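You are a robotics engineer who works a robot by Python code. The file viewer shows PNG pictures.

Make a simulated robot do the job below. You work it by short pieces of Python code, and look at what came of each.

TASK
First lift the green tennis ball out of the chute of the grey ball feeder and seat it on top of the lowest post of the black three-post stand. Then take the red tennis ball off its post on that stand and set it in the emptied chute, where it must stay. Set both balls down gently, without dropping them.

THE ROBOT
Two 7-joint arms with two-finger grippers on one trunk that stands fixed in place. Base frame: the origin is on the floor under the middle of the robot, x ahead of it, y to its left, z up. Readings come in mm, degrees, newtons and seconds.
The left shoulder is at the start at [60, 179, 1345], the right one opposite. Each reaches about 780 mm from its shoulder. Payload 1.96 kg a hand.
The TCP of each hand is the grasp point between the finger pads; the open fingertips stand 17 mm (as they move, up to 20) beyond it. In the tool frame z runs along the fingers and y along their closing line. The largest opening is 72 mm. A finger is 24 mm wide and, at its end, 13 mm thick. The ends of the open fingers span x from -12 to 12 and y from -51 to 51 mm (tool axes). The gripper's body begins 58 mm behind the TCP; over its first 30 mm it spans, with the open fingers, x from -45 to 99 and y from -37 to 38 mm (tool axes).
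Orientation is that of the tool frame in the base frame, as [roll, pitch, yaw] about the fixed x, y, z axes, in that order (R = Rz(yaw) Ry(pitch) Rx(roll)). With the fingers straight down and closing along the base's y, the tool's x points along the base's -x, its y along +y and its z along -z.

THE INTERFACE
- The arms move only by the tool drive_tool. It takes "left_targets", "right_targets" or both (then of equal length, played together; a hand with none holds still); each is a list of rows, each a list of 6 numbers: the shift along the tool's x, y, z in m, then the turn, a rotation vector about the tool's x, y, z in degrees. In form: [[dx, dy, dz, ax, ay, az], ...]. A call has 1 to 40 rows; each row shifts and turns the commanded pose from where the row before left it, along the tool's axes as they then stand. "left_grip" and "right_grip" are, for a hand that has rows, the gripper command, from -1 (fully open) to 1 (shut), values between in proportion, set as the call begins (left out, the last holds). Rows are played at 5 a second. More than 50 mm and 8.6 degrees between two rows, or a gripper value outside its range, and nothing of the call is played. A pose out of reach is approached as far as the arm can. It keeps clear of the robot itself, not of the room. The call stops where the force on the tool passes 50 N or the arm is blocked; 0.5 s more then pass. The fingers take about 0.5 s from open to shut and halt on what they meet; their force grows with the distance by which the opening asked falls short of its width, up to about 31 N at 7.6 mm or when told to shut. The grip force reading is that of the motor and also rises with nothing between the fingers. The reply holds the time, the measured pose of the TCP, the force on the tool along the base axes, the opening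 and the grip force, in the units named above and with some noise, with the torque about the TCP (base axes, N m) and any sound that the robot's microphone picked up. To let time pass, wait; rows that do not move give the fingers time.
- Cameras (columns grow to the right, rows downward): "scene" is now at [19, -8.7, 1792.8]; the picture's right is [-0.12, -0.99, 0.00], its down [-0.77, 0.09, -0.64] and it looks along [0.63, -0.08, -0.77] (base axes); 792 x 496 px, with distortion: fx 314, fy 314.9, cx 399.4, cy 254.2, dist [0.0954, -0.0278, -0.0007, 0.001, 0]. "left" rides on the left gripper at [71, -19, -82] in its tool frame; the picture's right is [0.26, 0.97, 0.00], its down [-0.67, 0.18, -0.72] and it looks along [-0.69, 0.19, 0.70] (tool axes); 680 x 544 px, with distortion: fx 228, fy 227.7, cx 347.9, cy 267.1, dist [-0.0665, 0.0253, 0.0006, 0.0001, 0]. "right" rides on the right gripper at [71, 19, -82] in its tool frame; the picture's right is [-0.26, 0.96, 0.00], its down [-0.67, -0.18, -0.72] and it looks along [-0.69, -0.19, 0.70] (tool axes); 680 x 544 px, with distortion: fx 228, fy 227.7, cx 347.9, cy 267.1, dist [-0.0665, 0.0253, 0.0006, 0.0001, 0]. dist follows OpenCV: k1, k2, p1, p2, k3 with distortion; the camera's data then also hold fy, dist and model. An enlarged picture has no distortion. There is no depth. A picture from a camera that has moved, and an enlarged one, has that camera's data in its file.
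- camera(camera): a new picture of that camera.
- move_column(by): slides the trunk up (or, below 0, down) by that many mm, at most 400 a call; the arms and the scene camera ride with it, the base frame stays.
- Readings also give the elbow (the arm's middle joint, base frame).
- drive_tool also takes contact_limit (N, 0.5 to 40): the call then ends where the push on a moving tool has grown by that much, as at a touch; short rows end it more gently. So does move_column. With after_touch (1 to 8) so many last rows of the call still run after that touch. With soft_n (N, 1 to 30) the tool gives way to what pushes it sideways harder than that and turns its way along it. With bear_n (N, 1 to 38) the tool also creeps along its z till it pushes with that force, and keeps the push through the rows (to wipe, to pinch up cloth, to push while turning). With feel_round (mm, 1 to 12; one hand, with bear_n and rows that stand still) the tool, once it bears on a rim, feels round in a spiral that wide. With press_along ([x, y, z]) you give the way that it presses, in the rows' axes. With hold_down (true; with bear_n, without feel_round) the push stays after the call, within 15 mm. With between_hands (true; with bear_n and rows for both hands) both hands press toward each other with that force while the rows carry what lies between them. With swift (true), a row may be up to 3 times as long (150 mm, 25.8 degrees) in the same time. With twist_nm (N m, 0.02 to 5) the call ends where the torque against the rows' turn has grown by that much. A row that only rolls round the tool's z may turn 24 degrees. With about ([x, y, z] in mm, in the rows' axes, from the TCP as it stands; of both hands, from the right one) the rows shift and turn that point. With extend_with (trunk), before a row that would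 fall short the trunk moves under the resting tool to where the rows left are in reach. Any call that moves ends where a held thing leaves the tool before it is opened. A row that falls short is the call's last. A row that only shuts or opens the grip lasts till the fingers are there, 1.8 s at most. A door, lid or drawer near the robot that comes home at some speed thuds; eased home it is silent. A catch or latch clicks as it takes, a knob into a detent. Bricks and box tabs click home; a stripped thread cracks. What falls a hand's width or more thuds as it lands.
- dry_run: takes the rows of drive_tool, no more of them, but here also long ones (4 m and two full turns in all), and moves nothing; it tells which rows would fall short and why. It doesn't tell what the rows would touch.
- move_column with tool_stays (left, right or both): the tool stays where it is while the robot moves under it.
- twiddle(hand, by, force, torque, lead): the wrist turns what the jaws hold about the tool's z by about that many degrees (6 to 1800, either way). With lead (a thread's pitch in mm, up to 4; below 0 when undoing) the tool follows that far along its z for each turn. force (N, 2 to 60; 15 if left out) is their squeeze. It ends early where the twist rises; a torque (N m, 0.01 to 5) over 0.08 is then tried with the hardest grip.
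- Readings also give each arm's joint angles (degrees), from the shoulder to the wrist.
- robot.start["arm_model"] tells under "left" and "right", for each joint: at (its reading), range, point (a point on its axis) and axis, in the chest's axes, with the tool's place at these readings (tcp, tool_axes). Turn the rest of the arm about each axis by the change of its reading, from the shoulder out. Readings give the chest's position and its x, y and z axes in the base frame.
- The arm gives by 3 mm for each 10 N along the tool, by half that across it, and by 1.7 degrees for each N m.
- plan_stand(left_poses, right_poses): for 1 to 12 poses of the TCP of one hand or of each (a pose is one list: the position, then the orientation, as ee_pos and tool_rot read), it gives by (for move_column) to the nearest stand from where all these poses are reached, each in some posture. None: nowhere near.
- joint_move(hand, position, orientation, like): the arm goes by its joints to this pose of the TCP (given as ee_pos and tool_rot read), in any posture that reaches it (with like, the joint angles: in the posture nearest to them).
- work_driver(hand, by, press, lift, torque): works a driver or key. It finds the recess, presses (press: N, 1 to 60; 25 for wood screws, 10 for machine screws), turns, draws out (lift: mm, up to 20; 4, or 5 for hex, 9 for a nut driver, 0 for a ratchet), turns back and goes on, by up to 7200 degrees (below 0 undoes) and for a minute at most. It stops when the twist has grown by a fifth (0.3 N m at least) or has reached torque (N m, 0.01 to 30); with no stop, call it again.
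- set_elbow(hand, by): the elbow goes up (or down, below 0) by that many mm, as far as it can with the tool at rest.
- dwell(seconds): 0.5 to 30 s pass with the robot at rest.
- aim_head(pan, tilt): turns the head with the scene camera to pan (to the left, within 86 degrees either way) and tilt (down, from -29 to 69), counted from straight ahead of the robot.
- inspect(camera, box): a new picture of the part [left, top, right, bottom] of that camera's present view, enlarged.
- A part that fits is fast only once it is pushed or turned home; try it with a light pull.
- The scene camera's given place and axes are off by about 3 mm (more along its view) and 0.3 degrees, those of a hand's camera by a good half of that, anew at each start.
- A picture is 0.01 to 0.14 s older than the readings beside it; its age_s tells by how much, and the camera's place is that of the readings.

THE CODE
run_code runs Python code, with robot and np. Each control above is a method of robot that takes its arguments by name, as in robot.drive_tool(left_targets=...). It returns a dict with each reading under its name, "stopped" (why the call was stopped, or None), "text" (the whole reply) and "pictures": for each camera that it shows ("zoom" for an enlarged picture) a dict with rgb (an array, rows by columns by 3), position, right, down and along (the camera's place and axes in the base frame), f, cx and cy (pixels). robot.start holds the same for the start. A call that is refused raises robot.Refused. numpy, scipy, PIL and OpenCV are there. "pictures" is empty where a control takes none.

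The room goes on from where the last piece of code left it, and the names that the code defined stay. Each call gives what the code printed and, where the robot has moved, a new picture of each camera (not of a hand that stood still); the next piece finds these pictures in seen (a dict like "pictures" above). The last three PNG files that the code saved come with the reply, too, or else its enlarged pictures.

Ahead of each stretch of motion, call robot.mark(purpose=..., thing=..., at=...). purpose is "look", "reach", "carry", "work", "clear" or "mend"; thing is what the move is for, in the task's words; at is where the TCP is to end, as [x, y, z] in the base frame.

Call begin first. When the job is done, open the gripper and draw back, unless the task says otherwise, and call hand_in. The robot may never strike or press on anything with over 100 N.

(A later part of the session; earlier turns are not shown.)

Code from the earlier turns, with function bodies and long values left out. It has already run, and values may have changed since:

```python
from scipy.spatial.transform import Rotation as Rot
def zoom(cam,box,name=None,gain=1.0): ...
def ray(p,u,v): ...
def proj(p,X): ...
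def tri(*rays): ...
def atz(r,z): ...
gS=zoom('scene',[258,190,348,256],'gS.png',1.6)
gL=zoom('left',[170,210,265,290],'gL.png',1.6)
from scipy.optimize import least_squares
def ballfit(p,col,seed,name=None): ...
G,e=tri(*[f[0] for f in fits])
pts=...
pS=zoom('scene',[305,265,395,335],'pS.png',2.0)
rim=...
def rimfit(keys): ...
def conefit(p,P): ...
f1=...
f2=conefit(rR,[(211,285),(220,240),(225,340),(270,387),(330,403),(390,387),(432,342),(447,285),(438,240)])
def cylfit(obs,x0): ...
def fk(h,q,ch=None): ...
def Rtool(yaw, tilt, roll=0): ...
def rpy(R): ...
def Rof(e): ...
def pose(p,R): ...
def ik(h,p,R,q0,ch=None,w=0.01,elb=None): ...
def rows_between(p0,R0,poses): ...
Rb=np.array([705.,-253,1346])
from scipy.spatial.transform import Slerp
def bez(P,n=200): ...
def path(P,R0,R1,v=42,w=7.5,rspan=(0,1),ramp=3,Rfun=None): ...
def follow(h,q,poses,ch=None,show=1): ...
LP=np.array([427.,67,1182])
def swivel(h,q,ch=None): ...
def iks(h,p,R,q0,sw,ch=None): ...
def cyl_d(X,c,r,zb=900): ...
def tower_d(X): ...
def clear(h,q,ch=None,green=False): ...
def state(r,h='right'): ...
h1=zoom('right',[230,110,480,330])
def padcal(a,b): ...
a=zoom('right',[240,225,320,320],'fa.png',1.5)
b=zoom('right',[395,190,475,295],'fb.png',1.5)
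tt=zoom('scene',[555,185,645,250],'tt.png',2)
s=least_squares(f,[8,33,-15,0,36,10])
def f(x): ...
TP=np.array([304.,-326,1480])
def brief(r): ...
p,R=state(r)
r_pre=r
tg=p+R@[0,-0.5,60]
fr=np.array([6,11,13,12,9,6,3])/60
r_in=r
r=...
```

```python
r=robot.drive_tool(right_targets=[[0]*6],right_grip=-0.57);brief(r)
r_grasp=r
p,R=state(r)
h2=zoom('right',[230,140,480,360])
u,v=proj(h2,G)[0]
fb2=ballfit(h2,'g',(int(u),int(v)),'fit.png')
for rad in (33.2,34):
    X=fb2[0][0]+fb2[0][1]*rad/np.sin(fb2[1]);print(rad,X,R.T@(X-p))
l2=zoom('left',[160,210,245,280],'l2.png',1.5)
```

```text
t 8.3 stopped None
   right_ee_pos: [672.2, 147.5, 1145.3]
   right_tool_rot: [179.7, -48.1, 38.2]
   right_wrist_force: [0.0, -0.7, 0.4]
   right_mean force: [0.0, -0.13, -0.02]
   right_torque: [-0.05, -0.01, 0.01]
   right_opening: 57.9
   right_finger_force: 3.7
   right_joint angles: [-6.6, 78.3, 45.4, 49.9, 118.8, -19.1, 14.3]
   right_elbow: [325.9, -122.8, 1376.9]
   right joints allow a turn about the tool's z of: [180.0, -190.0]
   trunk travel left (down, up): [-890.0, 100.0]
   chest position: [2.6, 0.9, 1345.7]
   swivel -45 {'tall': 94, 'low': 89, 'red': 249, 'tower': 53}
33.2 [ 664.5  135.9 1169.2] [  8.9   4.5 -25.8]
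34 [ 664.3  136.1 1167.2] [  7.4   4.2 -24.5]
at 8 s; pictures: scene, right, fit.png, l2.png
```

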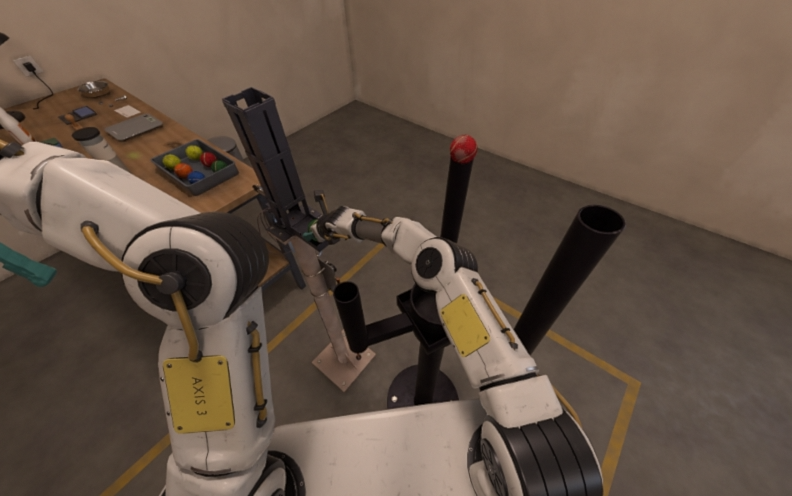

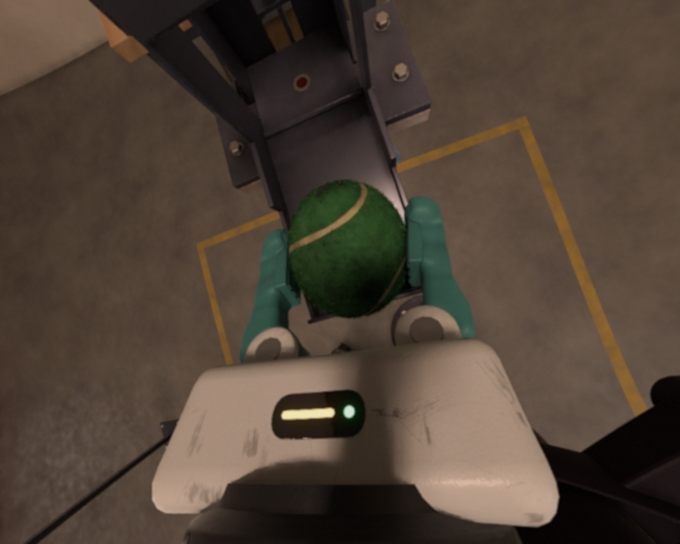

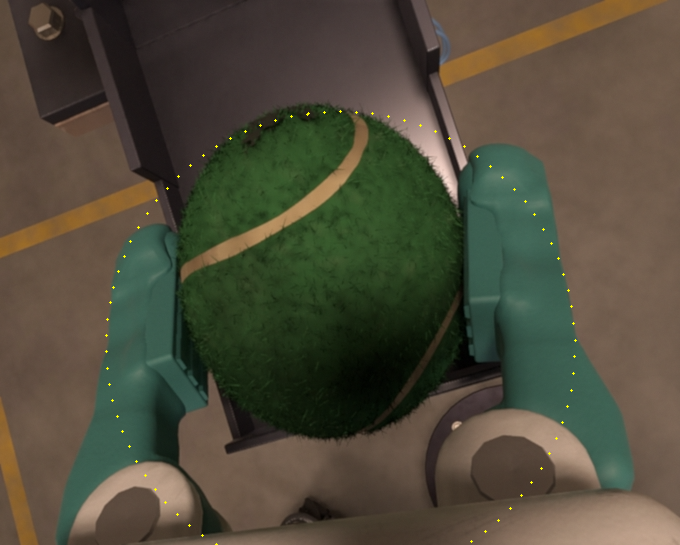

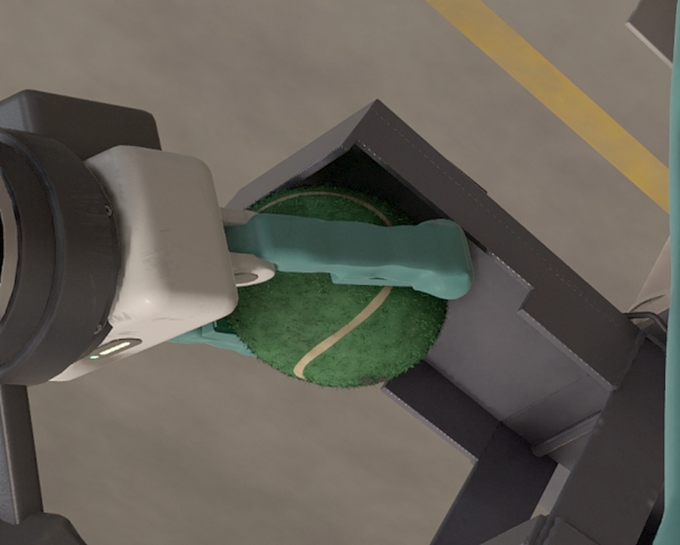

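```python
fb2=conefit(h2,[(320,102),(285,108),(355,109),(330,438),(290,430),(370,432),(245,128),(400,134)])
# centre from the undeformed top and bottom of the outline
d1=ray(h2,312,103)[1];d2=ray(h2,333,438)[1];dc=(d1+d2)/np.linalg.norm(d1+d2);an=np.arccos(d1@d2)/2
for rad in (33.2,34): X=h2['position']+dc*rad/np.sin(an);print(X,R.T@(X-p))
p_chute,R_chute=p.copy(),R.copy()
q=np.array(r_pre['right_joint angles']);t0,Rt0=fk('right',q)[:2]
print(follow('right',q,[(t0+Rt0@[0,0,k],Rt0) for k in range(10,63,10)],show=0)[-1],r_in['right_joint angles'])
BO=np.array([0,-0.4,5.0])
RL=Rtool(10,15,180)
seat=LP+[0,0,20]-RL@BO
hov=seat+[0,0,48]
P2=path([p,p+[0,0,95],p+[-60,-20,150],hov+[30,10,40],hov],R,RL,v=35,rspan=(.12,.95))
q2=follow('right',np.array(r['right_joint angles']),P2,show=0)
for (x,_),q in zip(P2,q2): print(x,q,round(swivel('right',q)),clear('right',q))
RR=Rtool(-40,50,180)
preR=Rb-70*RR[:,2]
P3=path([seat,seat-150*RL[:,2],preR-130*RR[:,2],preR],RL,RR,rspan=(.12,.95))
q3=follow('right',q2[-1],[(seat,RL)]+P3+[(Rb-5*RR[:,2],RR)],show=0)
for q in q3: print(fk('right',q)[0],q,round(swivel('right',q)),clear('right',q,green=True))
print(robot.dry_run(right_targets=rows_between(p,R,P2+[(seat,RL)]+P3))['text'])
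```

```text
[ 672.5  148.9 1141.3] [-2.2 -0.9  3.5]
[ 672.5  149.5 1138.6] [-4.  -1.3  5.5]
[ -6.7  78.4  45.4  49.6 120.  -19.1  13.5] [-6.5, 78.5, 45.9, 49.7, 119.2, -19.3, 13.8]
[ 672.   147.4 1153.8] [ -6.9  78.6  46.4  48.5 119.3 -20.2  13. ] -46 {'tall': 95, 'low': 93, 'red': 250, 'tower': 51}
[ 670.4  146.9 1170.7] [ -6.1  76.   46.6  50.7 119.5 -21.1  13.9] -45 {'tall': 92, 'low': 104, 'red': 250, 'tower': 53}
[ 664.2  144.9 1195.3] [ -5.2  71.5  46.4  54.3 120.2 -23.6  16.6] -43 {'tall': 89, 'low': 118, 'red': 253, 'tower': 56}
[ 648.2  139.6 1224.7] [ -4.7  64.9  45.9  59.  121.8 -29.5  22.1] -41 {'tall': 88, 'low': 127, 'red': 264, 'tower': 62}
[ 624.5  131.7 1247.6] [ -3.5  58.1  45.7  65.5 123.6 -34.3  27.7] -38 {'tall': 86, 'low': 131, 'red': 278, 'tower': 76}
[ 596.   122.4 1263.6] [ -2.   51.6  45.9  72.4 125.8 -38.4  32.9] -35 {'tall': 86, 'low': 130, 'red': 296, 'tower': 95}
[ 565.2  112.2 1273.7] [ -0.5  45.8  46.6  79.1 128.4 -41.9  37.6] -32 {'tall': 90, 'low': 127, 'red': 301, 'tower': 117}
[ 533.3  101.7 1279. ] [  1.2  40.5  47.6  85.4 131.4 -45.   41.7] -29 {'tall': 97, 'low': 117, 'red': 306, 'tower': 141}
[ 501.    91.1 1279.8] [  2.8  35.9  48.8  91.3 134.7 -47.6  45.4] -27 {'tall': 104, 'low': 96, 'red': 309, 'tower': 166}
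[ 468.9   80.6 1276. ] [  4.2  31.9  50.   97.  138.1 -49.7  48.8] -25 {'tall': 111, 'low': 80, 'red': 309, 'tower': 192}
[ 445.7   73.  1268.9] [  5.   29.6  50.6 101.  140.3 -50.7  51.5] -23 {'tall': 116, 'low': 70, 'red': 311, 'tower': 211}
[ 431.6   68.3 1260.7] [  5.5  28.1  50.8 104.4 141.  -49.6  53.2] -22 {'tall': 120, 'low': 62, 'red': 313, 'tower': 224}
[ 425.8   66.4 1254.8] [  5.7  27.5  50.7 106.3 140.7 -48.2  54.1] -22 {'tall': 121, 'low': 56, 'red': 314, 'tower': 230}
[ 425.8   66.4 1206.8] [  1.2  32.6  45.2 108.4 133.9 -42.4  60. ] -23 {'tall': 114, 'low': -3, 'red': 314, 'tower': 230}
[ 423.6   65.6 1216.7] [  2.3  31.1  46.5 108.7 135.5 -43.3  59. ] -22 {'tall': 116, 'low': -2, 'red': 315, 'tower': 232}
[ 421.2   62.2 1236.4] [  5.   28.2  49.1 109.  138.7 -45.2  56.2] -21 {'tall': 119, 'low': 3, 'red': 314, 'tower': 236}
[ 422.6   52.7 1265.1] [  9.4  24.2  52.4 108.6 143.5 -47.9  51.5] -20 {'tall': 126, 'low': 19, 'red': 305, 'tower': 239}
[ 432.2   34.1 1299.6] [ 12.2  18.1  52.9 108.1 146.1 -50.1  52.1] -15 {'tall': 142, 'low': 46, 'red': 285, 'tower': 244}
[ 447.8   11.5 1329.2] [ 14.6  13.9  52.  106.5 147.1 -52.   52.4] -12 {'tall': 153, 'low': 77, 'red': 263, 'tower': 250}
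[ 467.3  -13.6 1354.2] [ 16.3  11.8  50.3 104.1 146.1 -53.5  53.3] -10 {'tall': 157, 'low': 111, 'red': 242, 'tower': 258}
[ 489.4  -40.2 1375.1] [ 17.3  11.5  48.1 101.1 143.5 -54.8  55.2] -10 {'tall': 157, 'low': 146, 'red': 224, 'tower': 266}
[ 513.6  -67.7 1392.2] [ 17.5  12.8  45.5  97.4 139.6 -55.9  57.7] -10 {'tall': 152, 'low': 183, 'red': 201, 'tower': 274}
[ 539.3  -96.  1405.4] [ 17.2  15.2  42.7  93.2 134.9 -56.8  60.9] -12 {'tall': 143, 'low': 214, 'red': 169, 'tower': 288}
[ 566.4 -124.6 1414.3] [ 16.2  18.7  39.6  88.4 129.7 -57.5  64.3] -13 {'tall': 130, 'low': 238, 'red': 137, 'tower': 299}
[ 594.5 -153.4 1418.1] [ 14.8  23.1  36.2  82.9 124.4 -57.9  68.1] -15 {'tall': 113, 'low': 263, 'red': 104, 'tower': 308}
[ 623.3 -181.6 1415.1] [ 12.9  28.4  32.6  76.9 119.1 -58.   72.3] -16 {'tall': 95, 'low': 287, 'red': 72, 'tower': 317}
[ 644.5 -201.4 1406.6] [ 11.3  33.   29.8  72.2 115.1 -57.8  76. ] -17 {'tall': 80, 'low': 299, 'red': 47, 'tower': 317}
[ 657.8 -213.3 1397.1] [ 11.2  36.2  28.7  69.1 113.9 -57.   76. ] -17 {'tall': 70, 'low': 303, 'red': 30, 'tower': 317}
[ 663.9 -218.5 1391. ] [ 11.2  37.8  28.4  67.7 113.5 -56.4  75.7] -18 {'tall': 64, 'low': 304, 'red': 22, 'tower': 317}
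[ 702.  -250.5 1349.2] [ 11.2  48.8  26.5  56.7 111.7 -53.1  72.4] -20 {'tall': 35, 'low': 303, 'red': -3, 'tower': 323}
every row is in reach
at 8 s; pictures: scene
```

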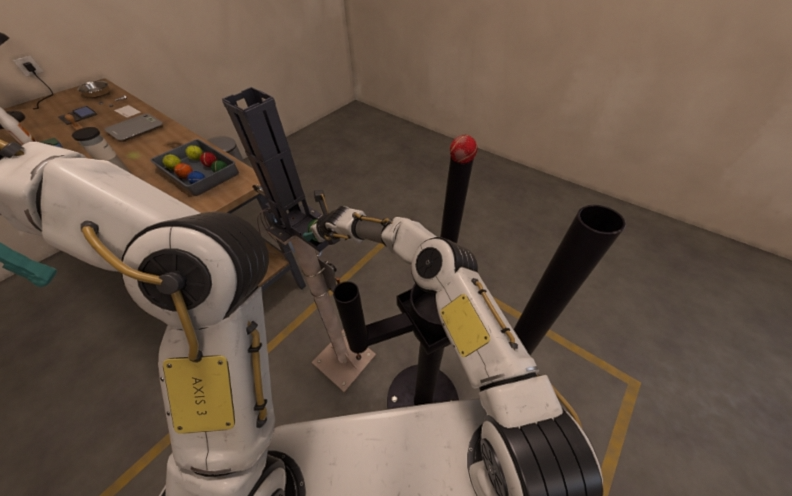

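```python
BO=np.array([-1.5,-0.6,4.5])
RL=Rtool(5,12,180)
seat=LP+[0,0,20]-RL@BO
hov=seat+[0,0,55]
P2=path([p,p+[0,0,95],p+[-60,-20,150],hov+[30,10,35],hov],R,RL,v=30,rspan=(.12,.95))
robot.mark(purpose='carry',thing='green tennis ball',at=[float(x) for x in seat])
r=robot.drive_tool(right_targets=rows_between(p,R,P2));brief(r);print(hov,rpy(RL))
h3=zoom('right',[230,160,480,380],'h3.png',1.7)
l3=zoom('left',[10,90,170,230],'l3.png',1.7)
s3=zoom('scene',[290,220,410,340],'s3.png',1.7)
```

```text
t 11.7 stopped None
   right_ee_pos: [427.3, 64.9, 1264.0]
   right_tool_rot: [-179.9, -11.7, 4.9]
   right_wrist_force: [-0.1, 0.3, -1.2]
   right_torque: [0.04, -0.01, -0.02]
   right_opening: 58.4
   right_finger_force: 3.4
   right_joint angles: [6.1, 28.0, 51.7, 103.2, 144.0, -53.7, 55.9]
   right_elbow: [204.1, -165.1, 1571.6]
   right joints allow a turn about the tool's z of: [130.0, -250.0]
   trunk travel left (down, up): [-890.0, 100.0]
   chest position: [2.5, 1.7, 1344.8]
   swivel -22 {'tall': 120, 'low': 66, 'red': 307, 'tower': 226}
[ 427.6   66.4 1261.7] [180. -12.   5.]
at 12 s; pictures: scene, right, h3.png, l3.png, s3.png
```

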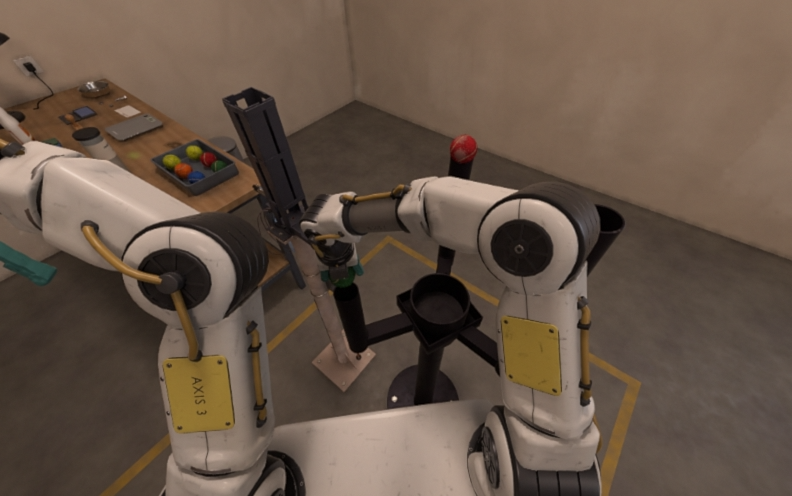

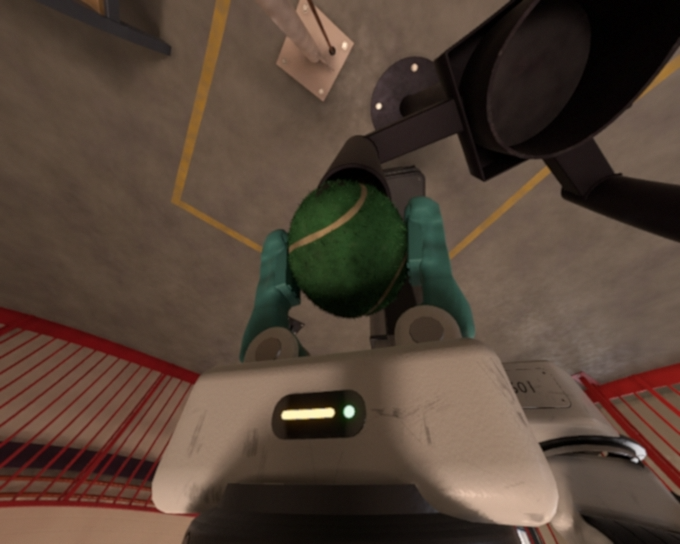

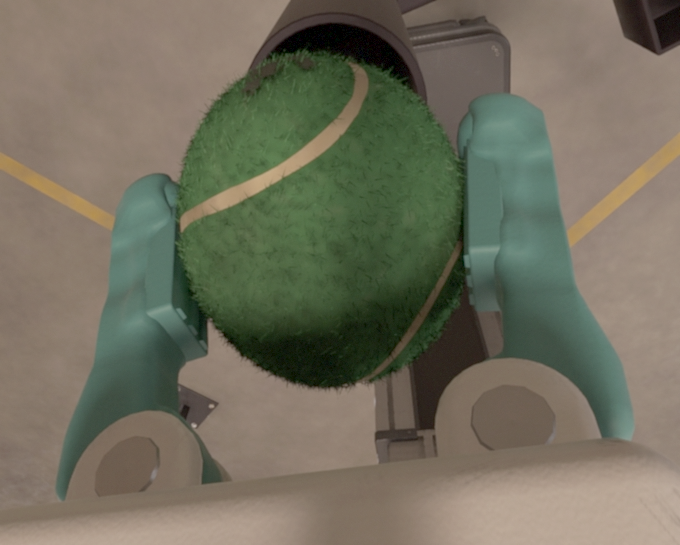

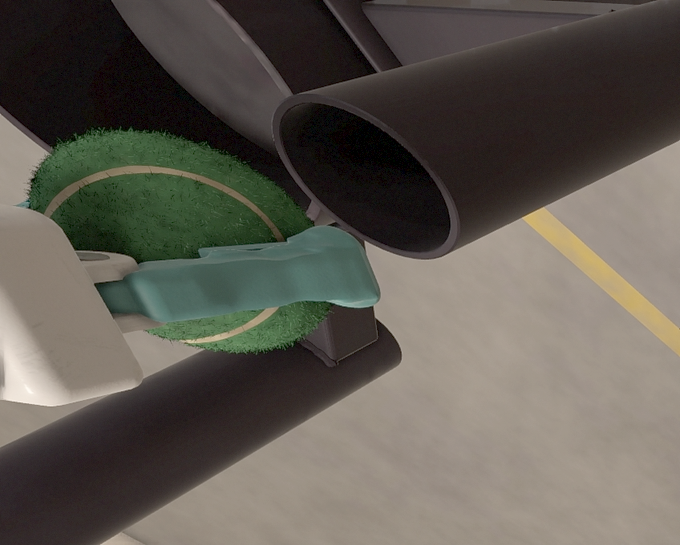

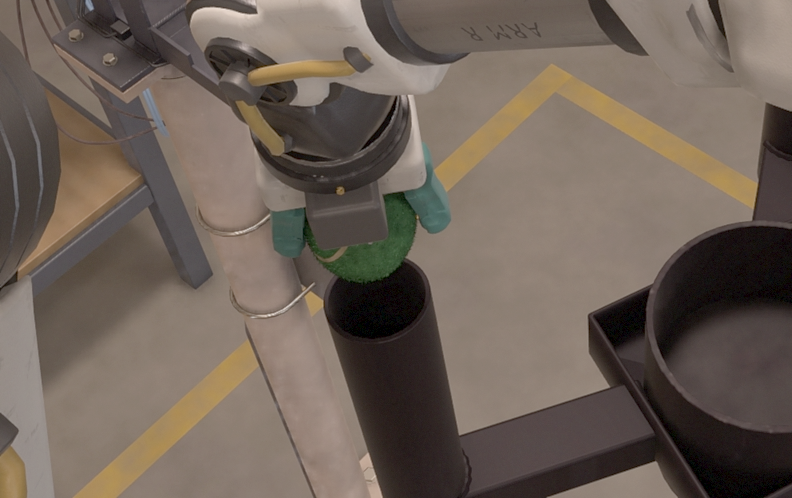

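```python
p,R=state(r)
h4=zoom('right',[305,140,405,220],'h4.png',2)
rim['H']=(h3,[(250,68),(262,45),(285,25),(310,15),(335,12),(365,18),(395,36),(415,62),(425,92)])
for ks in ('HR','HRL','HSRL','HS','HL'): print(ks,rimfit(ks))
def f(x,z=None): return [np.linalg.norm(atz(ray(h3,u,v),x[2] if z is None else z)[:2]-x[:2])-29.4 for u,v in rim['H'][1]]
print(least_squares(f,LP).x,[least_squares(f,LP[:2],args=(z,)).x for z in (1180,1184)])
d1=ray(h3,312,51)[1];d2=ray(h3,333,388)[1];dc=(d1+d2)/np.linalg.norm(d1+d2);an=np.arccos(d1@d2)/2
for rad in (33.2,34): X=h3['position']+dc*rad/np.sin(an);print(X,R.T@(X-p))
fl=conefit(l3,[(29,195),(45,158),(90,132),(140,130),(200,143),(260,178),(305,222),(330,310),(300,340),(250,353),(200,347)])
print(tri(fl[0],(h3['position'],dc)),fl[0][0]+fl[0][1]*33.5/np.sin(fl[1]))
# inner radius
print([np.linalg.norm(atz(ray(pS,*a),1182)-atz(ray(pS,*b),1182))/2 for a,b in (((281,203),(445,182)),((271,203),(455,182)))])
```

```text
HR (array([ 423.8,   66.5, 1185.6,   29.5]), np.float64(0.15131166482251326))
HRL (array([ 426.3,   67.8, 1183.2,   29. ]), np.float64(2.0324845343081583))
HSRL (array([ 425.8,   67.1, 1182.3,   29.1]), np.float64(2.0422317485614077))
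HS (array([ 423.8,   65.7, 1183. ,   29.2]), np.float64(0.43503340642573407))
HL (array([ 427.3,   68.7, 1184. ,   28.5]), np.float64(2.0583547296107434))
[ 423.7   66.5 1184.4] [array([423.2,  66.6]), array([423.7,  66.5])]
[ 425.4   65.3 1260.4] [-2.6 -0.5  3.2]
[ 424.1   65.6 1258. ] [-4.3 -1.   5.2]
(array([ 427.4,   67.4, 1259. ]), [3.2, 3.2]) [ 438.1   54.8 1244.9]
[np.float64(26.082576177751232), np.float64(29.245778446795992)]
at 12 s; pictures: h4.png
```

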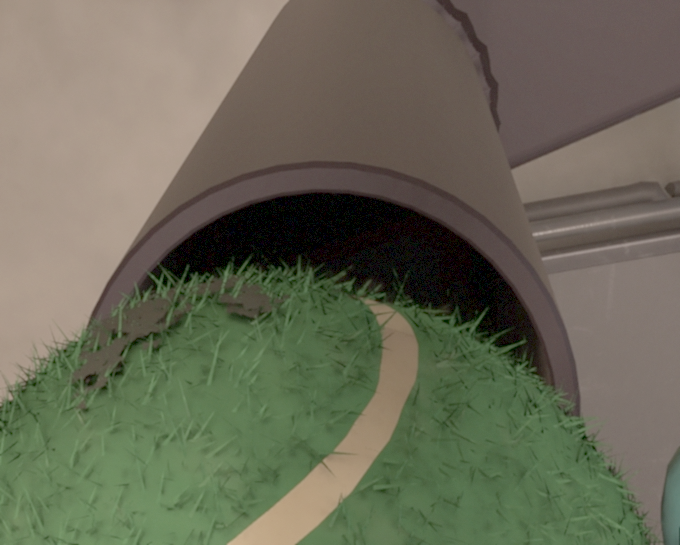

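```python
LP=np.array([424.,66.5,1184.5])
dv=np.array([-1.2,1.1,-56.0])
steps=np.array([4,5,5,5,5,5,5,5,4.5,4,3,2.5,1.5,1.5]);fr=np.cumsum(steps)/steps.sum()
robot.mark(purpose='carry',thing='green tennis ball',at=[float(x) for x in p+dv])
r=robot.drive_tool(right_targets=rows_between(p,R,[(p+dv*k,R) for k in fr]),contact_limit=2.5);brief(r);print(p+dv)
h3=zoom('right',[230,160,480,380],'h3.png',1.7)
l3=zoom('left',[30,80,170,200],'l3.png',1.7)
s3=zoom('scene',[300,245,400,335],'s3.png',1.7)
```

```text
t 15.1 stopped None
   right_ee_pos: [427.8, 67.8, 1206.1]
   right_tool_rot: [-179.8, -11.7, 4.9]
   right_wrist_force: [-0.3, 0.3, -0.6]
   right_torque: [0.0, 0.0, 0.0]
   right_opening: 57.9
   right_finger_force: 3.0
   right_joint angles: [1.6, 34.0, 46.3, 105.6, 136.9, -47.0, 61.8]
   right_elbow: [229.6, -155.6, 1554.9]
   right joints allow a turn about the tool's z of: [130.0, -250.0]
   trunk travel left (down, up): [-890.0, 100.0]
   chest position: [2.6, 1.7, 1344.8]
   swivel -24 {'tall': 110, 'low': 10, 'red': 308, 'tower': 224}
[ 426.1   66.  1208. ]
at 15 s; pictures: scene, right, h3.png, l3.png, s3.png
```

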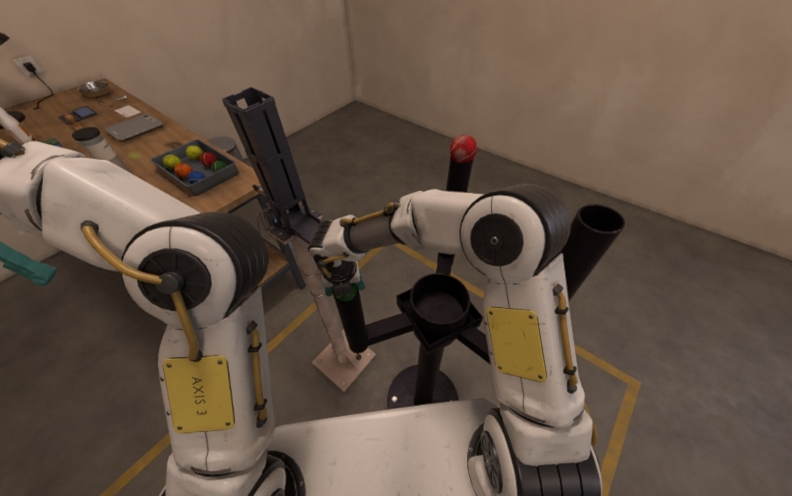

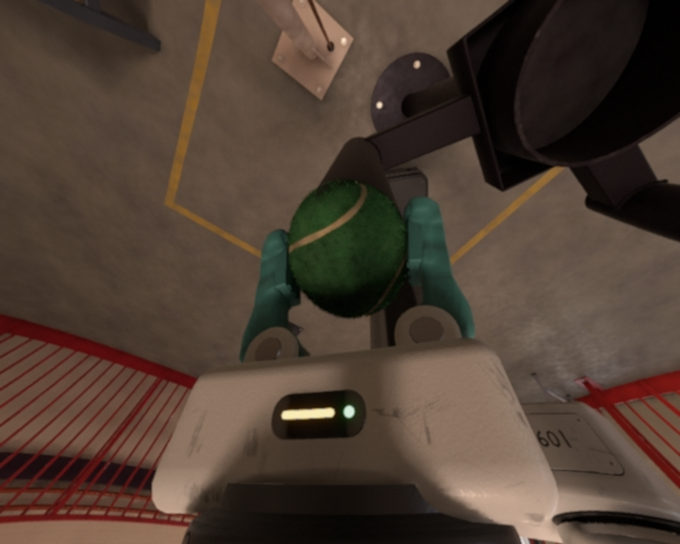

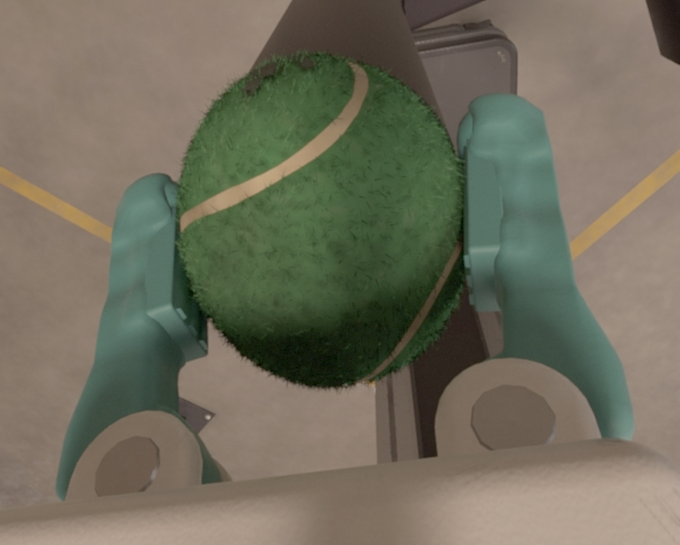

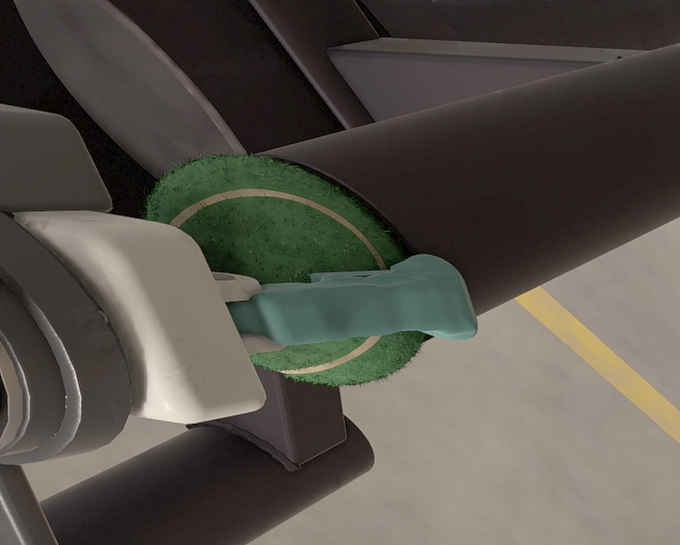

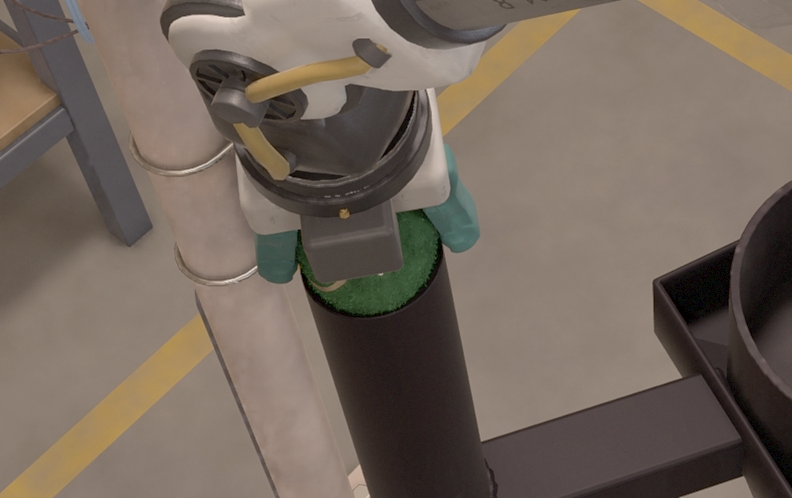

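```python
p,R=state(r)
dv=np.array([-1.2,-1.0,-4.0])
r=robot.drive_tool(right_targets=rows_between(p,R,[(p+dv*k,R) for k in (.25,.5,.75,1)]),contact_limit=1.5);brief(r);print(p+dv)
l3=zoom('left',[30,80,170,200],'l3.png',1.7)
s3=zoom('scene',[315,265,385,320],'s3.png',1.9)
```

```text
t 16.6 stopped stopped in row 4 (right hand): the force on the tool changed by as much as was asked; the commanded pose now lies on the row's line, as far along as the tool got
   right_ee_pos: [424.9, 66.9, 1204.5]
   right_tool_rot: [-179.8, -11.7, 4.9]
   right_wrist_force: [0.7, -1.1, -0.2]
   right_torque: [0.01, 0.01, -0.01]
   right_opening: 58.6
   right_finger_force: 3.6
   right_joint angles: [1.2, 34.3, 45.9, 106.0, 136.4, -46.5, 62.5]
   right_elbow: [229.9, -156.8, 1556.7]
   right joints allow a turn about the tool's z of: [120.0, -250.0]
   trunk travel left (down, up): [-890.0, 100.0]
   chest position: [2.5, 1.7, 1344.7]
   stopped in row 4 (right hand): the force on the tool changed by as much as was asked; the commanded pose now lies on the row's line, as far along as the tool got
   swivel -24 {'tall': 110, 'low': 6, 'red': 309, 'tower': 225}
[ 426.6   66.8 1202.1]
at 17 s; pictures: scene, right, l3.png, s3.png
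```

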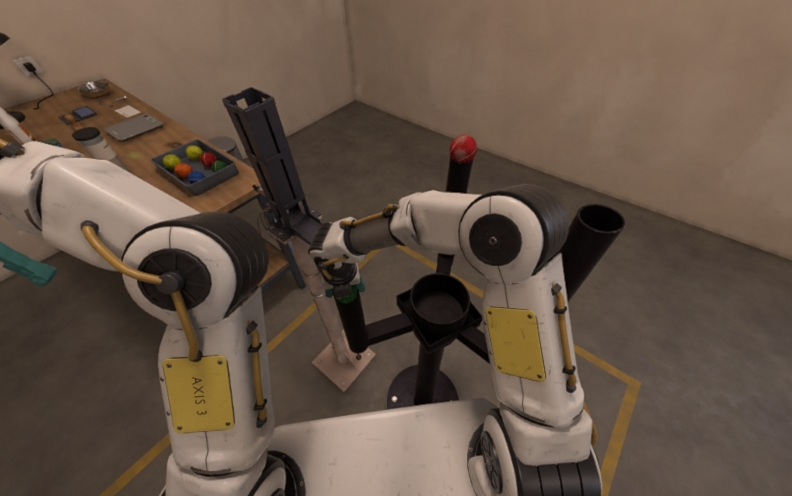

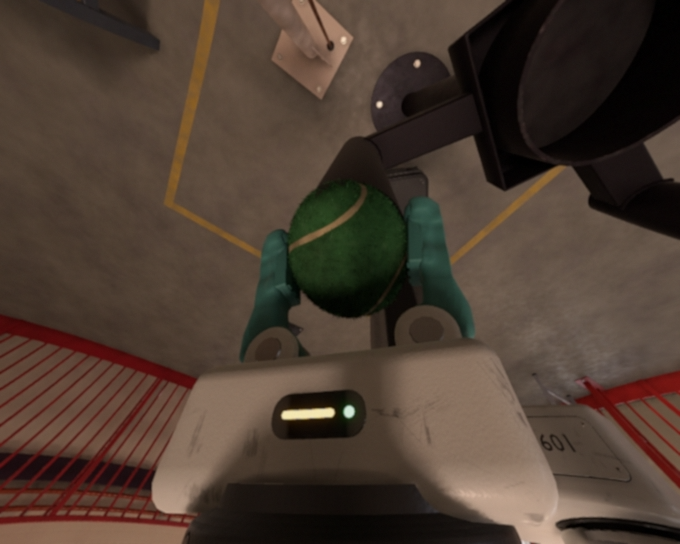

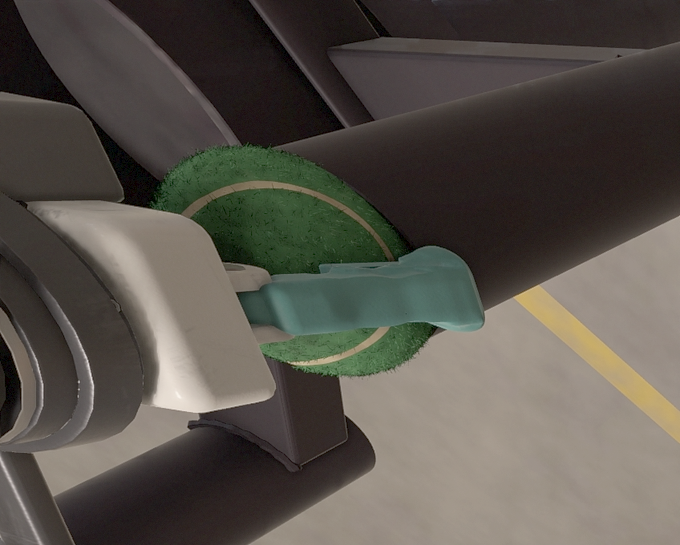

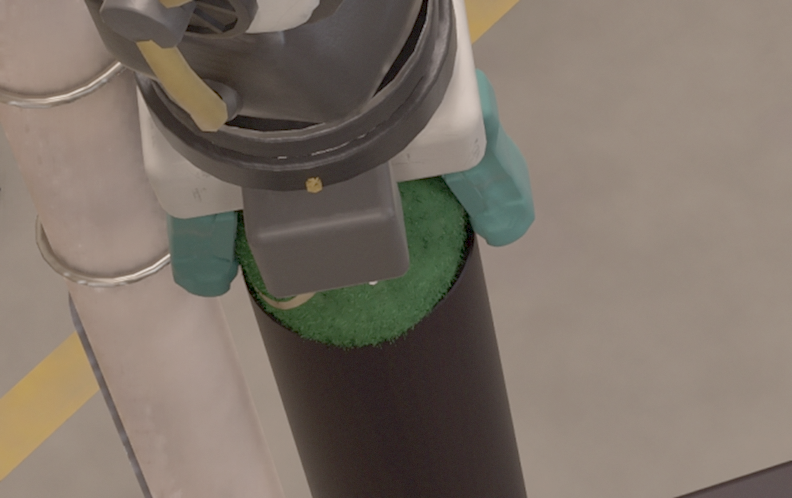

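```python
p,R=state(r);qn=np.array(r['right_joint angles'])
def chain(*segs):
    return np.vstack([bez(s,150) if len(s)>2 else np.linspace(s[0],s[1],40) for s in segs])
def pathC(C,R0,R1,v=42,w=7.5,s0=0,s1=0,ramp=3,Rfun=None):
    C=np.array(C,float);keep=np.r_[True,np.linalg.norm(np.diff(C,axis=0),axis=1)>1e-6];C=C[keep]
    s=np.r_[0,np.cumsum(np.linalg.norm(np.diff(C,axis=0),axis=1))]
    a=np.clip((s-s0)/(s[-1]-s1-s0),0,1);a=0.5*a+0.5*a*a*(3-2*a)
    Rs=Slerp([0,1],Rot.from_matrix([R0,R1]))(a) if Rfun is None else Rot.from_matrix([Rfun(x) for x in a])
    da=np.degrees((Rs[:-1].inv()*Rs[1:]).magnitude())
    c=np.r_[0,np.cumsum(np.maximum(np.diff(s)/v,da/w))]
    n=1
    while True:
        k=np.arange(1,n+1);sp=np.minimum(1,np.minimum(k,n+1-k)/(ramp+1))
        if sp.sum()>=c[-1]: break
        n+=1
    cc=np.minimum(np.cumsum(sp)/sp.sum()*c[-1],c[-1]);sl=Slerp(c,Rs)
    return [(np.array([np.interp(x,c,C[:,i]) for i in range(3)]),sl(x).as_matrix()) for x in cc]
Rb=np.array([705.,-253,1346])
def to_red(RR):
    preR=Rb-70*RR[:,2];a=p-40*R[:,2]
    return pathC(chain([p,a],[a,a-110*R[:,2],preR-110*RR[:,2],preR]),R,RR,v=38,s0=45,s1=10)
for hd_,t in ((-30,50),(-40,45),(-45,50),(-55,55),(-45,60),(-60,60),(-55,70)):
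    RR=Rtool(hd_,t,180);P3=to_red(RR)
    tail=[(Rb-k*RR[:,2],RR) for k in (50,25,4)]+[(Rb-4*RR[:,2]+[0,0,35],RR)]
    q3=follow('right',qn,P3+tail,show=0)
    q=q3[-2]
    print(hd_,t,q,round(swivel('right',q)),fk('right',q)[2][3],min(clear('right',x)['tall'] for x in q3),robot.dry_run(right_targets=rows_between(p,R,P3+tail))['text'])
```

```text
-30 50 [ 16.2  45.2  28.6  63.7 113.6 -43.4  65.3] -20 [ 268.9 -222.  1515.4] 26 every row is in reach
-40 45 [ 11.4  51.6  28.3  50.  117.8 -57.2  64.8] -23 [ 288.9 -208.  1490.5] 31 every row is in reach
-45 50 [  8.8  51.7  25.8  51.4 111.2 -58.3  74.7] -21 [ 290.6 -199.1 1489.4] 40 every row is in reach
-55 55 [  3.   57.3  22.1  42.8 106.3 -66.7  82.9] -19 [ 304.6 -178.4 1465.6] 59 every row is in reach
-45 60 [  7.8  48.8  23.   61.   97.4 -54.4  89.7] -17 [ 283.7 -195.4 1500.4] 46 every row is in reach
-60 60 [ -0.3  61.2  19.4  37.7 102.2 -71.   87.3] -17 [ 312.  -165.5 1448.2] 72 every row is in reach
-55 70 [  0.8  55.   17.6  54.4  89.3 -65.  100.6] -14 [ 300.  -171.6 1474.4] 66 every row is in reach
at 17 s; pictures: scene
```

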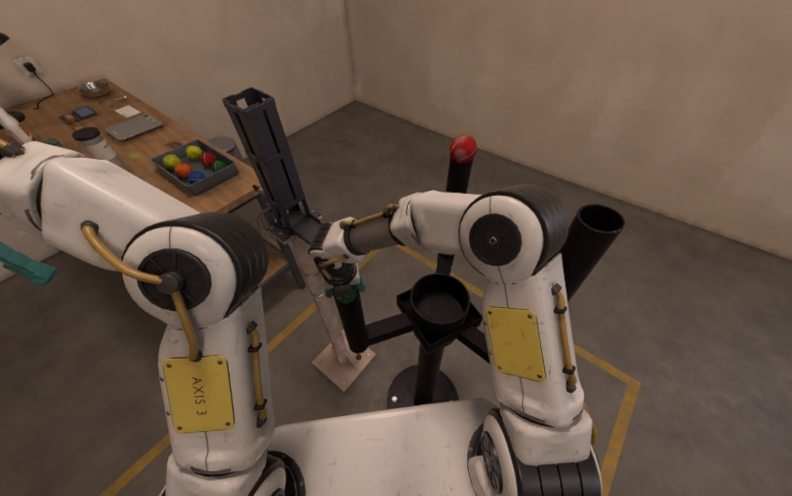

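```python
RR=Rtool(-52,62,180);P3=to_red(RR)
q3=follow('right',qn,P3,show=0)
for (x,_),q in zip(P3,q3): print(x,clear('right',q,green=True))
t=robot.dry_run(right_targets=rows_between(p,R,P3+[(Rb+10*RR[:,2],RR),(Rb+10*RR[:,2]+[0,0,40],RR)]))['text'];print(t)
assert 'every row' in t
robot.mark(purpose='clear',thing='green tennis ball',at=[float(x) for x in p])
r=robot.drive_tool(right_targets=[[0]*6],right_grip=-1);brief(r)
if r['stopped'] is None and r['right_opening']>70:
    robot.mark(purpose='reach',thing='red tennis ball',at=[float(x) for x in Rb-4*RR[:,2]])
    r=robot.drive_tool(right_targets=rows_between(p,R,P3));brief(r);print(P3[-1][0],q3[-1])
h5=zoom('right',[230,100,480,320],'h5.png',1.4)
s3=zoom('scene',[300,245,400,335],'s3.png',1.7)
```

```text
[ 423.    66.7 1213.7] {'tall': 111, 'low': -3, 'red': 309, 'tower': 227}
[ 419.2   66.3 1232.2] {'tall': 115, 'low': 2, 'red': 311, 'tower': 230}
[ 415.2   64.2 1260. ] {'tall': 123, 'low': 19, 'red': 312, 'tower': 235}
[ 423.2   50.9 1294. ] {'tall': 136, 'low': 41, 'red': 298, 'tower': 238}
[ 440.7   30.8 1320.6] {'tall': 143, 'low': 65, 'red': 277, 'tower': 240}
[ 462.4    8.  1341.2] {'tall': 147, 'low': 92, 'red': 256, 'tower': 244}
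[ 484.9  -15.  1357. ] {'tall': 146, 'low': 121, 'red': 239, 'tower': 250}
[ 507.4  -37.6 1369.3] {'tall': 143, 'low': 151, 'red': 225, 'tower': 255}
[ 530.3  -60.3 1379. ] {'tall': 138, 'low': 169, 'red': 199, 'tower': 262}
[ 553.9  -83.9 1386.7] {'tall': 130, 'low': 188, 'red': 171, 'tower': 272}
[ 579.  -109.2 1392.3] {'tall': 121, 'low': 211, 'red': 140, 'tower': 275}
[ 605.3 -136.  1395. ] {'tall': 110, 'low': 231, 'red': 107, 'tower': 277}
[ 631.3 -163.4 1393.6] {'tall': 97, 'low': 241, 'red': 74, 'tower': 269}
[ 650.  -184.  1388.8] {'tall': 88, 'low': 244, 'red': 49, 'tower': 265}
[ 661.6 -197.6 1382.9] {'tall': 81, 'low': 246, 'red': 33, 'tower': 264}
[ 666.9 -204.3 1378.9] {'tall': 78, 'low': 248, 'red': 26, 'tower': 266}
every row is in reach
t 17.4 stopped None
   right_ee_pos: [425.1, 67.2, 1204.6]
   right_tool_rot: [-179.9, -11.6, 4.9]
   right_wrist_force: [0.2, -0.8, -0.3]
   right_mean force: [0.01, -0.18, -0.02]
   right_torque: [-0.01, 0.0, 0.0]
   right_opening: 71.5
   right_finger_force: 0.0
   right_joint angles: [1.2, 34.4, 45.9, 105.9, 136.4, -46.6, 62.4]
   right_elbow: [230.6, -158.4, 1551.4]
   right joints allow a turn about the tool's z of: [120.0, -250.0]
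   trunk travel left (down, up): [-890.0, 100.0]
   chest position: [2.5, 1.8, 1344.8]
   swivel -24 {'tall': 110, 'low': 6, 'red': 309, 'tower': 225}
t 21.1 stopped None
   right_ee_pos: [668.2, -204.0, 1379.8]
   right_tool_rot: [179.2, -62.2, -51.4]
   right_wrist_force: [0.5, -0.3, -0.4]
   right_torque: [0.01, -0.02, 0.0]
   right_opening: 71.5
   right_finger_force: 0.1
   right_joint angles: [1.5, 42.8, 22.6, 65.8, 98.2, -67.1, 96.1]
   right_elbow: [266.2, -169.8, 1522.4]
   right joints allow a turn about the tool's z of: [70.0, -260.0]
   trunk travel left (down, up): [-890.0, 100.0]
   chest position: [3.7, 0.9, 1345.2]
   swivel -16 {'tall': 78, 'low': 282, 'red': 25, 'tower': 267}
[ 666.9 -204.3 1378.9] [  1.2  43.6  22.3  64.9  98.4 -66.8  96.1]
at 21 s; pictures: scene, right, h5.png, s3.png
```

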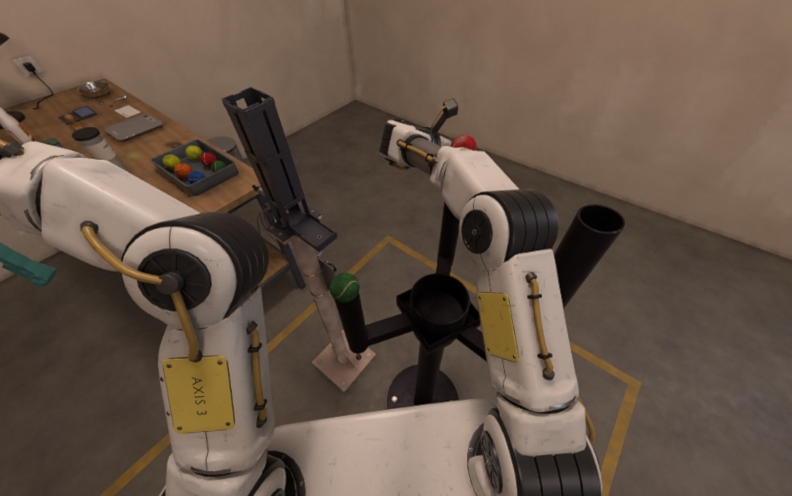

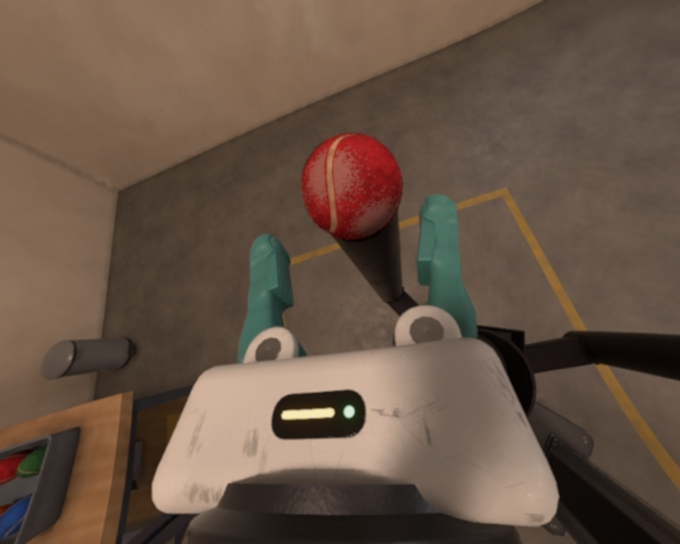

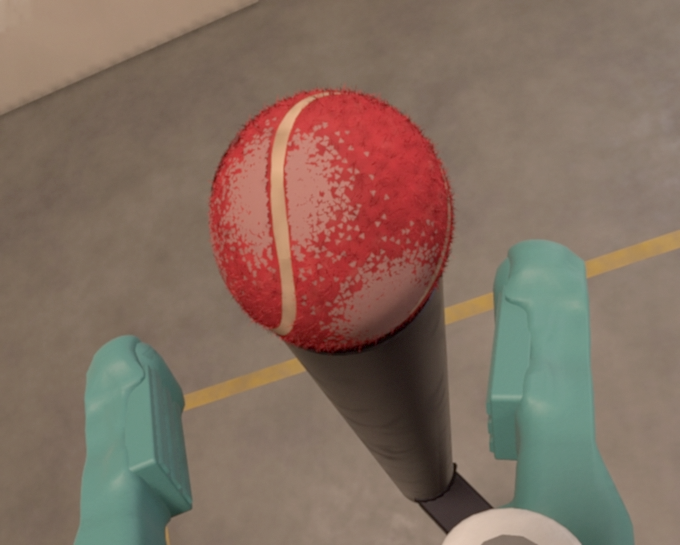

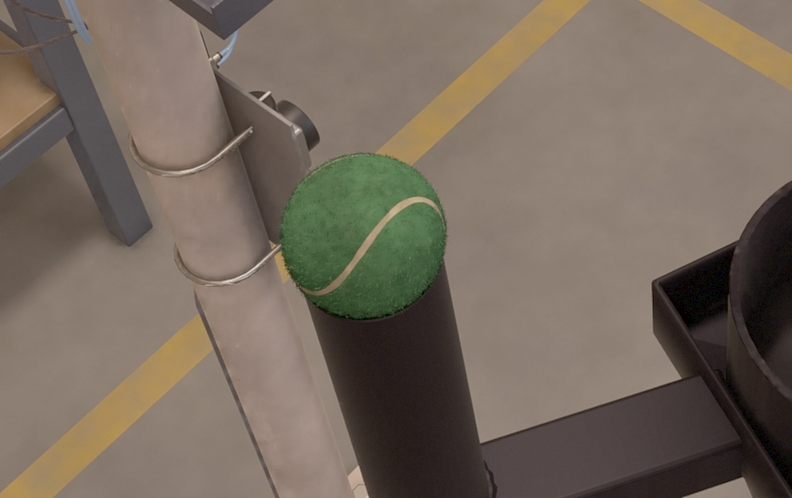

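```python
p,R=state(r)
f5=conefit(h5,[(209,215),(217,168),(245,125),(285,97),(330,88),(375,97),(415,124),(443,165),(454,212),(448,258),(218,266),(245,310),(272,332)])
for rad in (33.2,34):
    X=f5[0][0]+f5[0][1]*rad/np.sin(f5[1]);print(rad,X,R.T@(X-p))
for rs in ((f1[0],f2[0]),(f2[0],)):
    X,e=tri(f5[0],*rs);print(X,e,R.T@(X-p),np.sin(f5[1])*np.linalg.norm(X-f5[0][0]))
print('cam in tool',R.T@(h5['position']-p))
c1=zoom('scene',[268,195,353,258],'c1.png',1.8)
c2=zoom('left',[165,205,255,285],'c2.png',1.8)
```

```text
33.2 [ 698.5 -249.  1352.4] [ 1.   3.6 60.7]
34 [ 700.2 -250.6 1349.3] [-0.7  3.2 64.1]
[ 701.4 -251.2 1348.2] [0.5, 1.3, 1.8] [-1.   2.6 65.7] 34.34474514362946
[ 698.5 -249.4 1352.9] [0.5, 0.5] [ 1.5  3.7 60.7] 33.160515317515205
cam in tool [ 70.7  20.5 -82.4]
at 21 s; pictures: c1.png, c2.png
```

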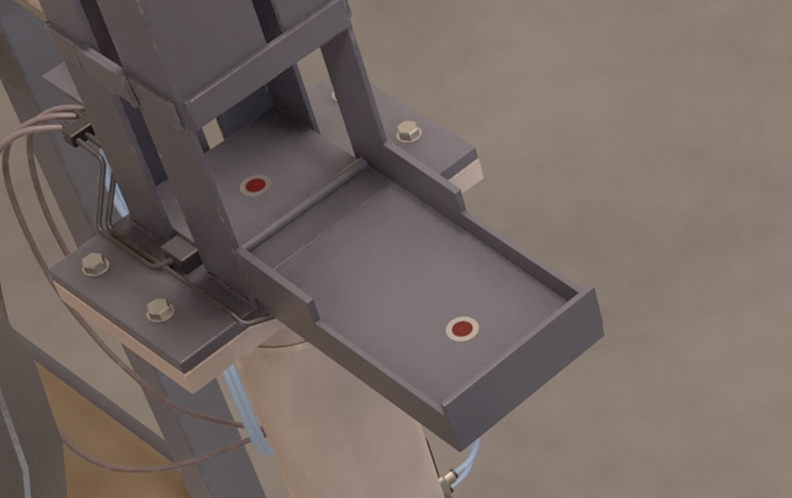

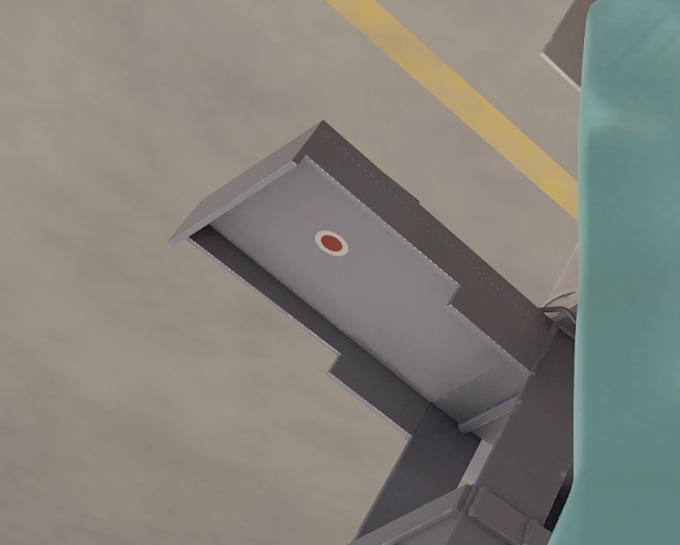

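```python
tg=p+R@[0,2.1,58]
robot.mark(purpose='reach',thing='red tennis ball',at=[float(x) for x in tg])
fr=np.array([6,11,13,12,9,6,3])/60;fy=np.array([.3,.4,.3,0,0,0,0])
r=robot.drive_tool(right_targets=[[0,0.0021*j,0.058*k,0,0,0] for k,j in zip(fr,fy)]);brief(r);print(tg)
if r['stopped'] is None and np.linalg.norm(r['right_wrist_force'])<5 and np.linalg.norm(state(r)[0]-tg)<5:
    r=robot.drive_tool(right_targets=[[0]*6],right_grip=-0.57);brief(r)
h6=zoom('right',[230,160,480,380],'h6.png',1.4)
```

```text
t 23.1 stopped None
   right_ee_pos: [696.8, -245.4, 1353.1]
   right_tool_rot: [179.3, -62.2, -51.3]
   right_wrist_force: [-2.4, 0.1, 0.1]
   right_torque: [-0.02, 0.01, -0.04]
   right_opening: 71.5
   right_finger_force: 1.1
   right_joint angles: [4.0, 50.6, 21.3, 57.0, 97.0, -62.5, 92.8]
   right_elbow: [286.7, -182.5, 1490.7]
   right joints allow a turn about the tool's z of: [80.0, -260.0]
   trunk travel left (down, up): [-890.0, 100.0]
   chest position: [3.2, 1.0, 1345.2]
   swivel -17 {'tall': 57, 'low': 290, 'red': -4, 'tower': 283}
[ 697.9 -245.9 1352.8]
t 24.1 stopped None
   right_ee_pos: [698.6, -245.5, 1352.9]
   right_tool_rot: [179.8, -61.9, -51.9]
   right_wrist_force: [0.8, -0.1, -0.5]
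   right_mean force: [-0.98, 0.0, 0.35]
   right_torque: [0.01, 0.0, 0.0]
   right_opening: 58.3
   right_finger_force: 3.0
   right_joint angles: [4.2, 50.6, 21.5, 56.8, 97.3, -62.3, 92.7]
   right_elbow: [286.5, -181.2, 1492.7]
   right joints allow a turn about the tool's z of: [80.0, -260.0]
   trunk travel left (down, up): [-890.0, 100.0]
   chest position: [4.1, 0.8, 1345.2]
   swivel -17 {'tall': 56, 'low': 292, 'red': -4, 'tower': 284}
at 24 s; pictures: scene, right, h6.png
```

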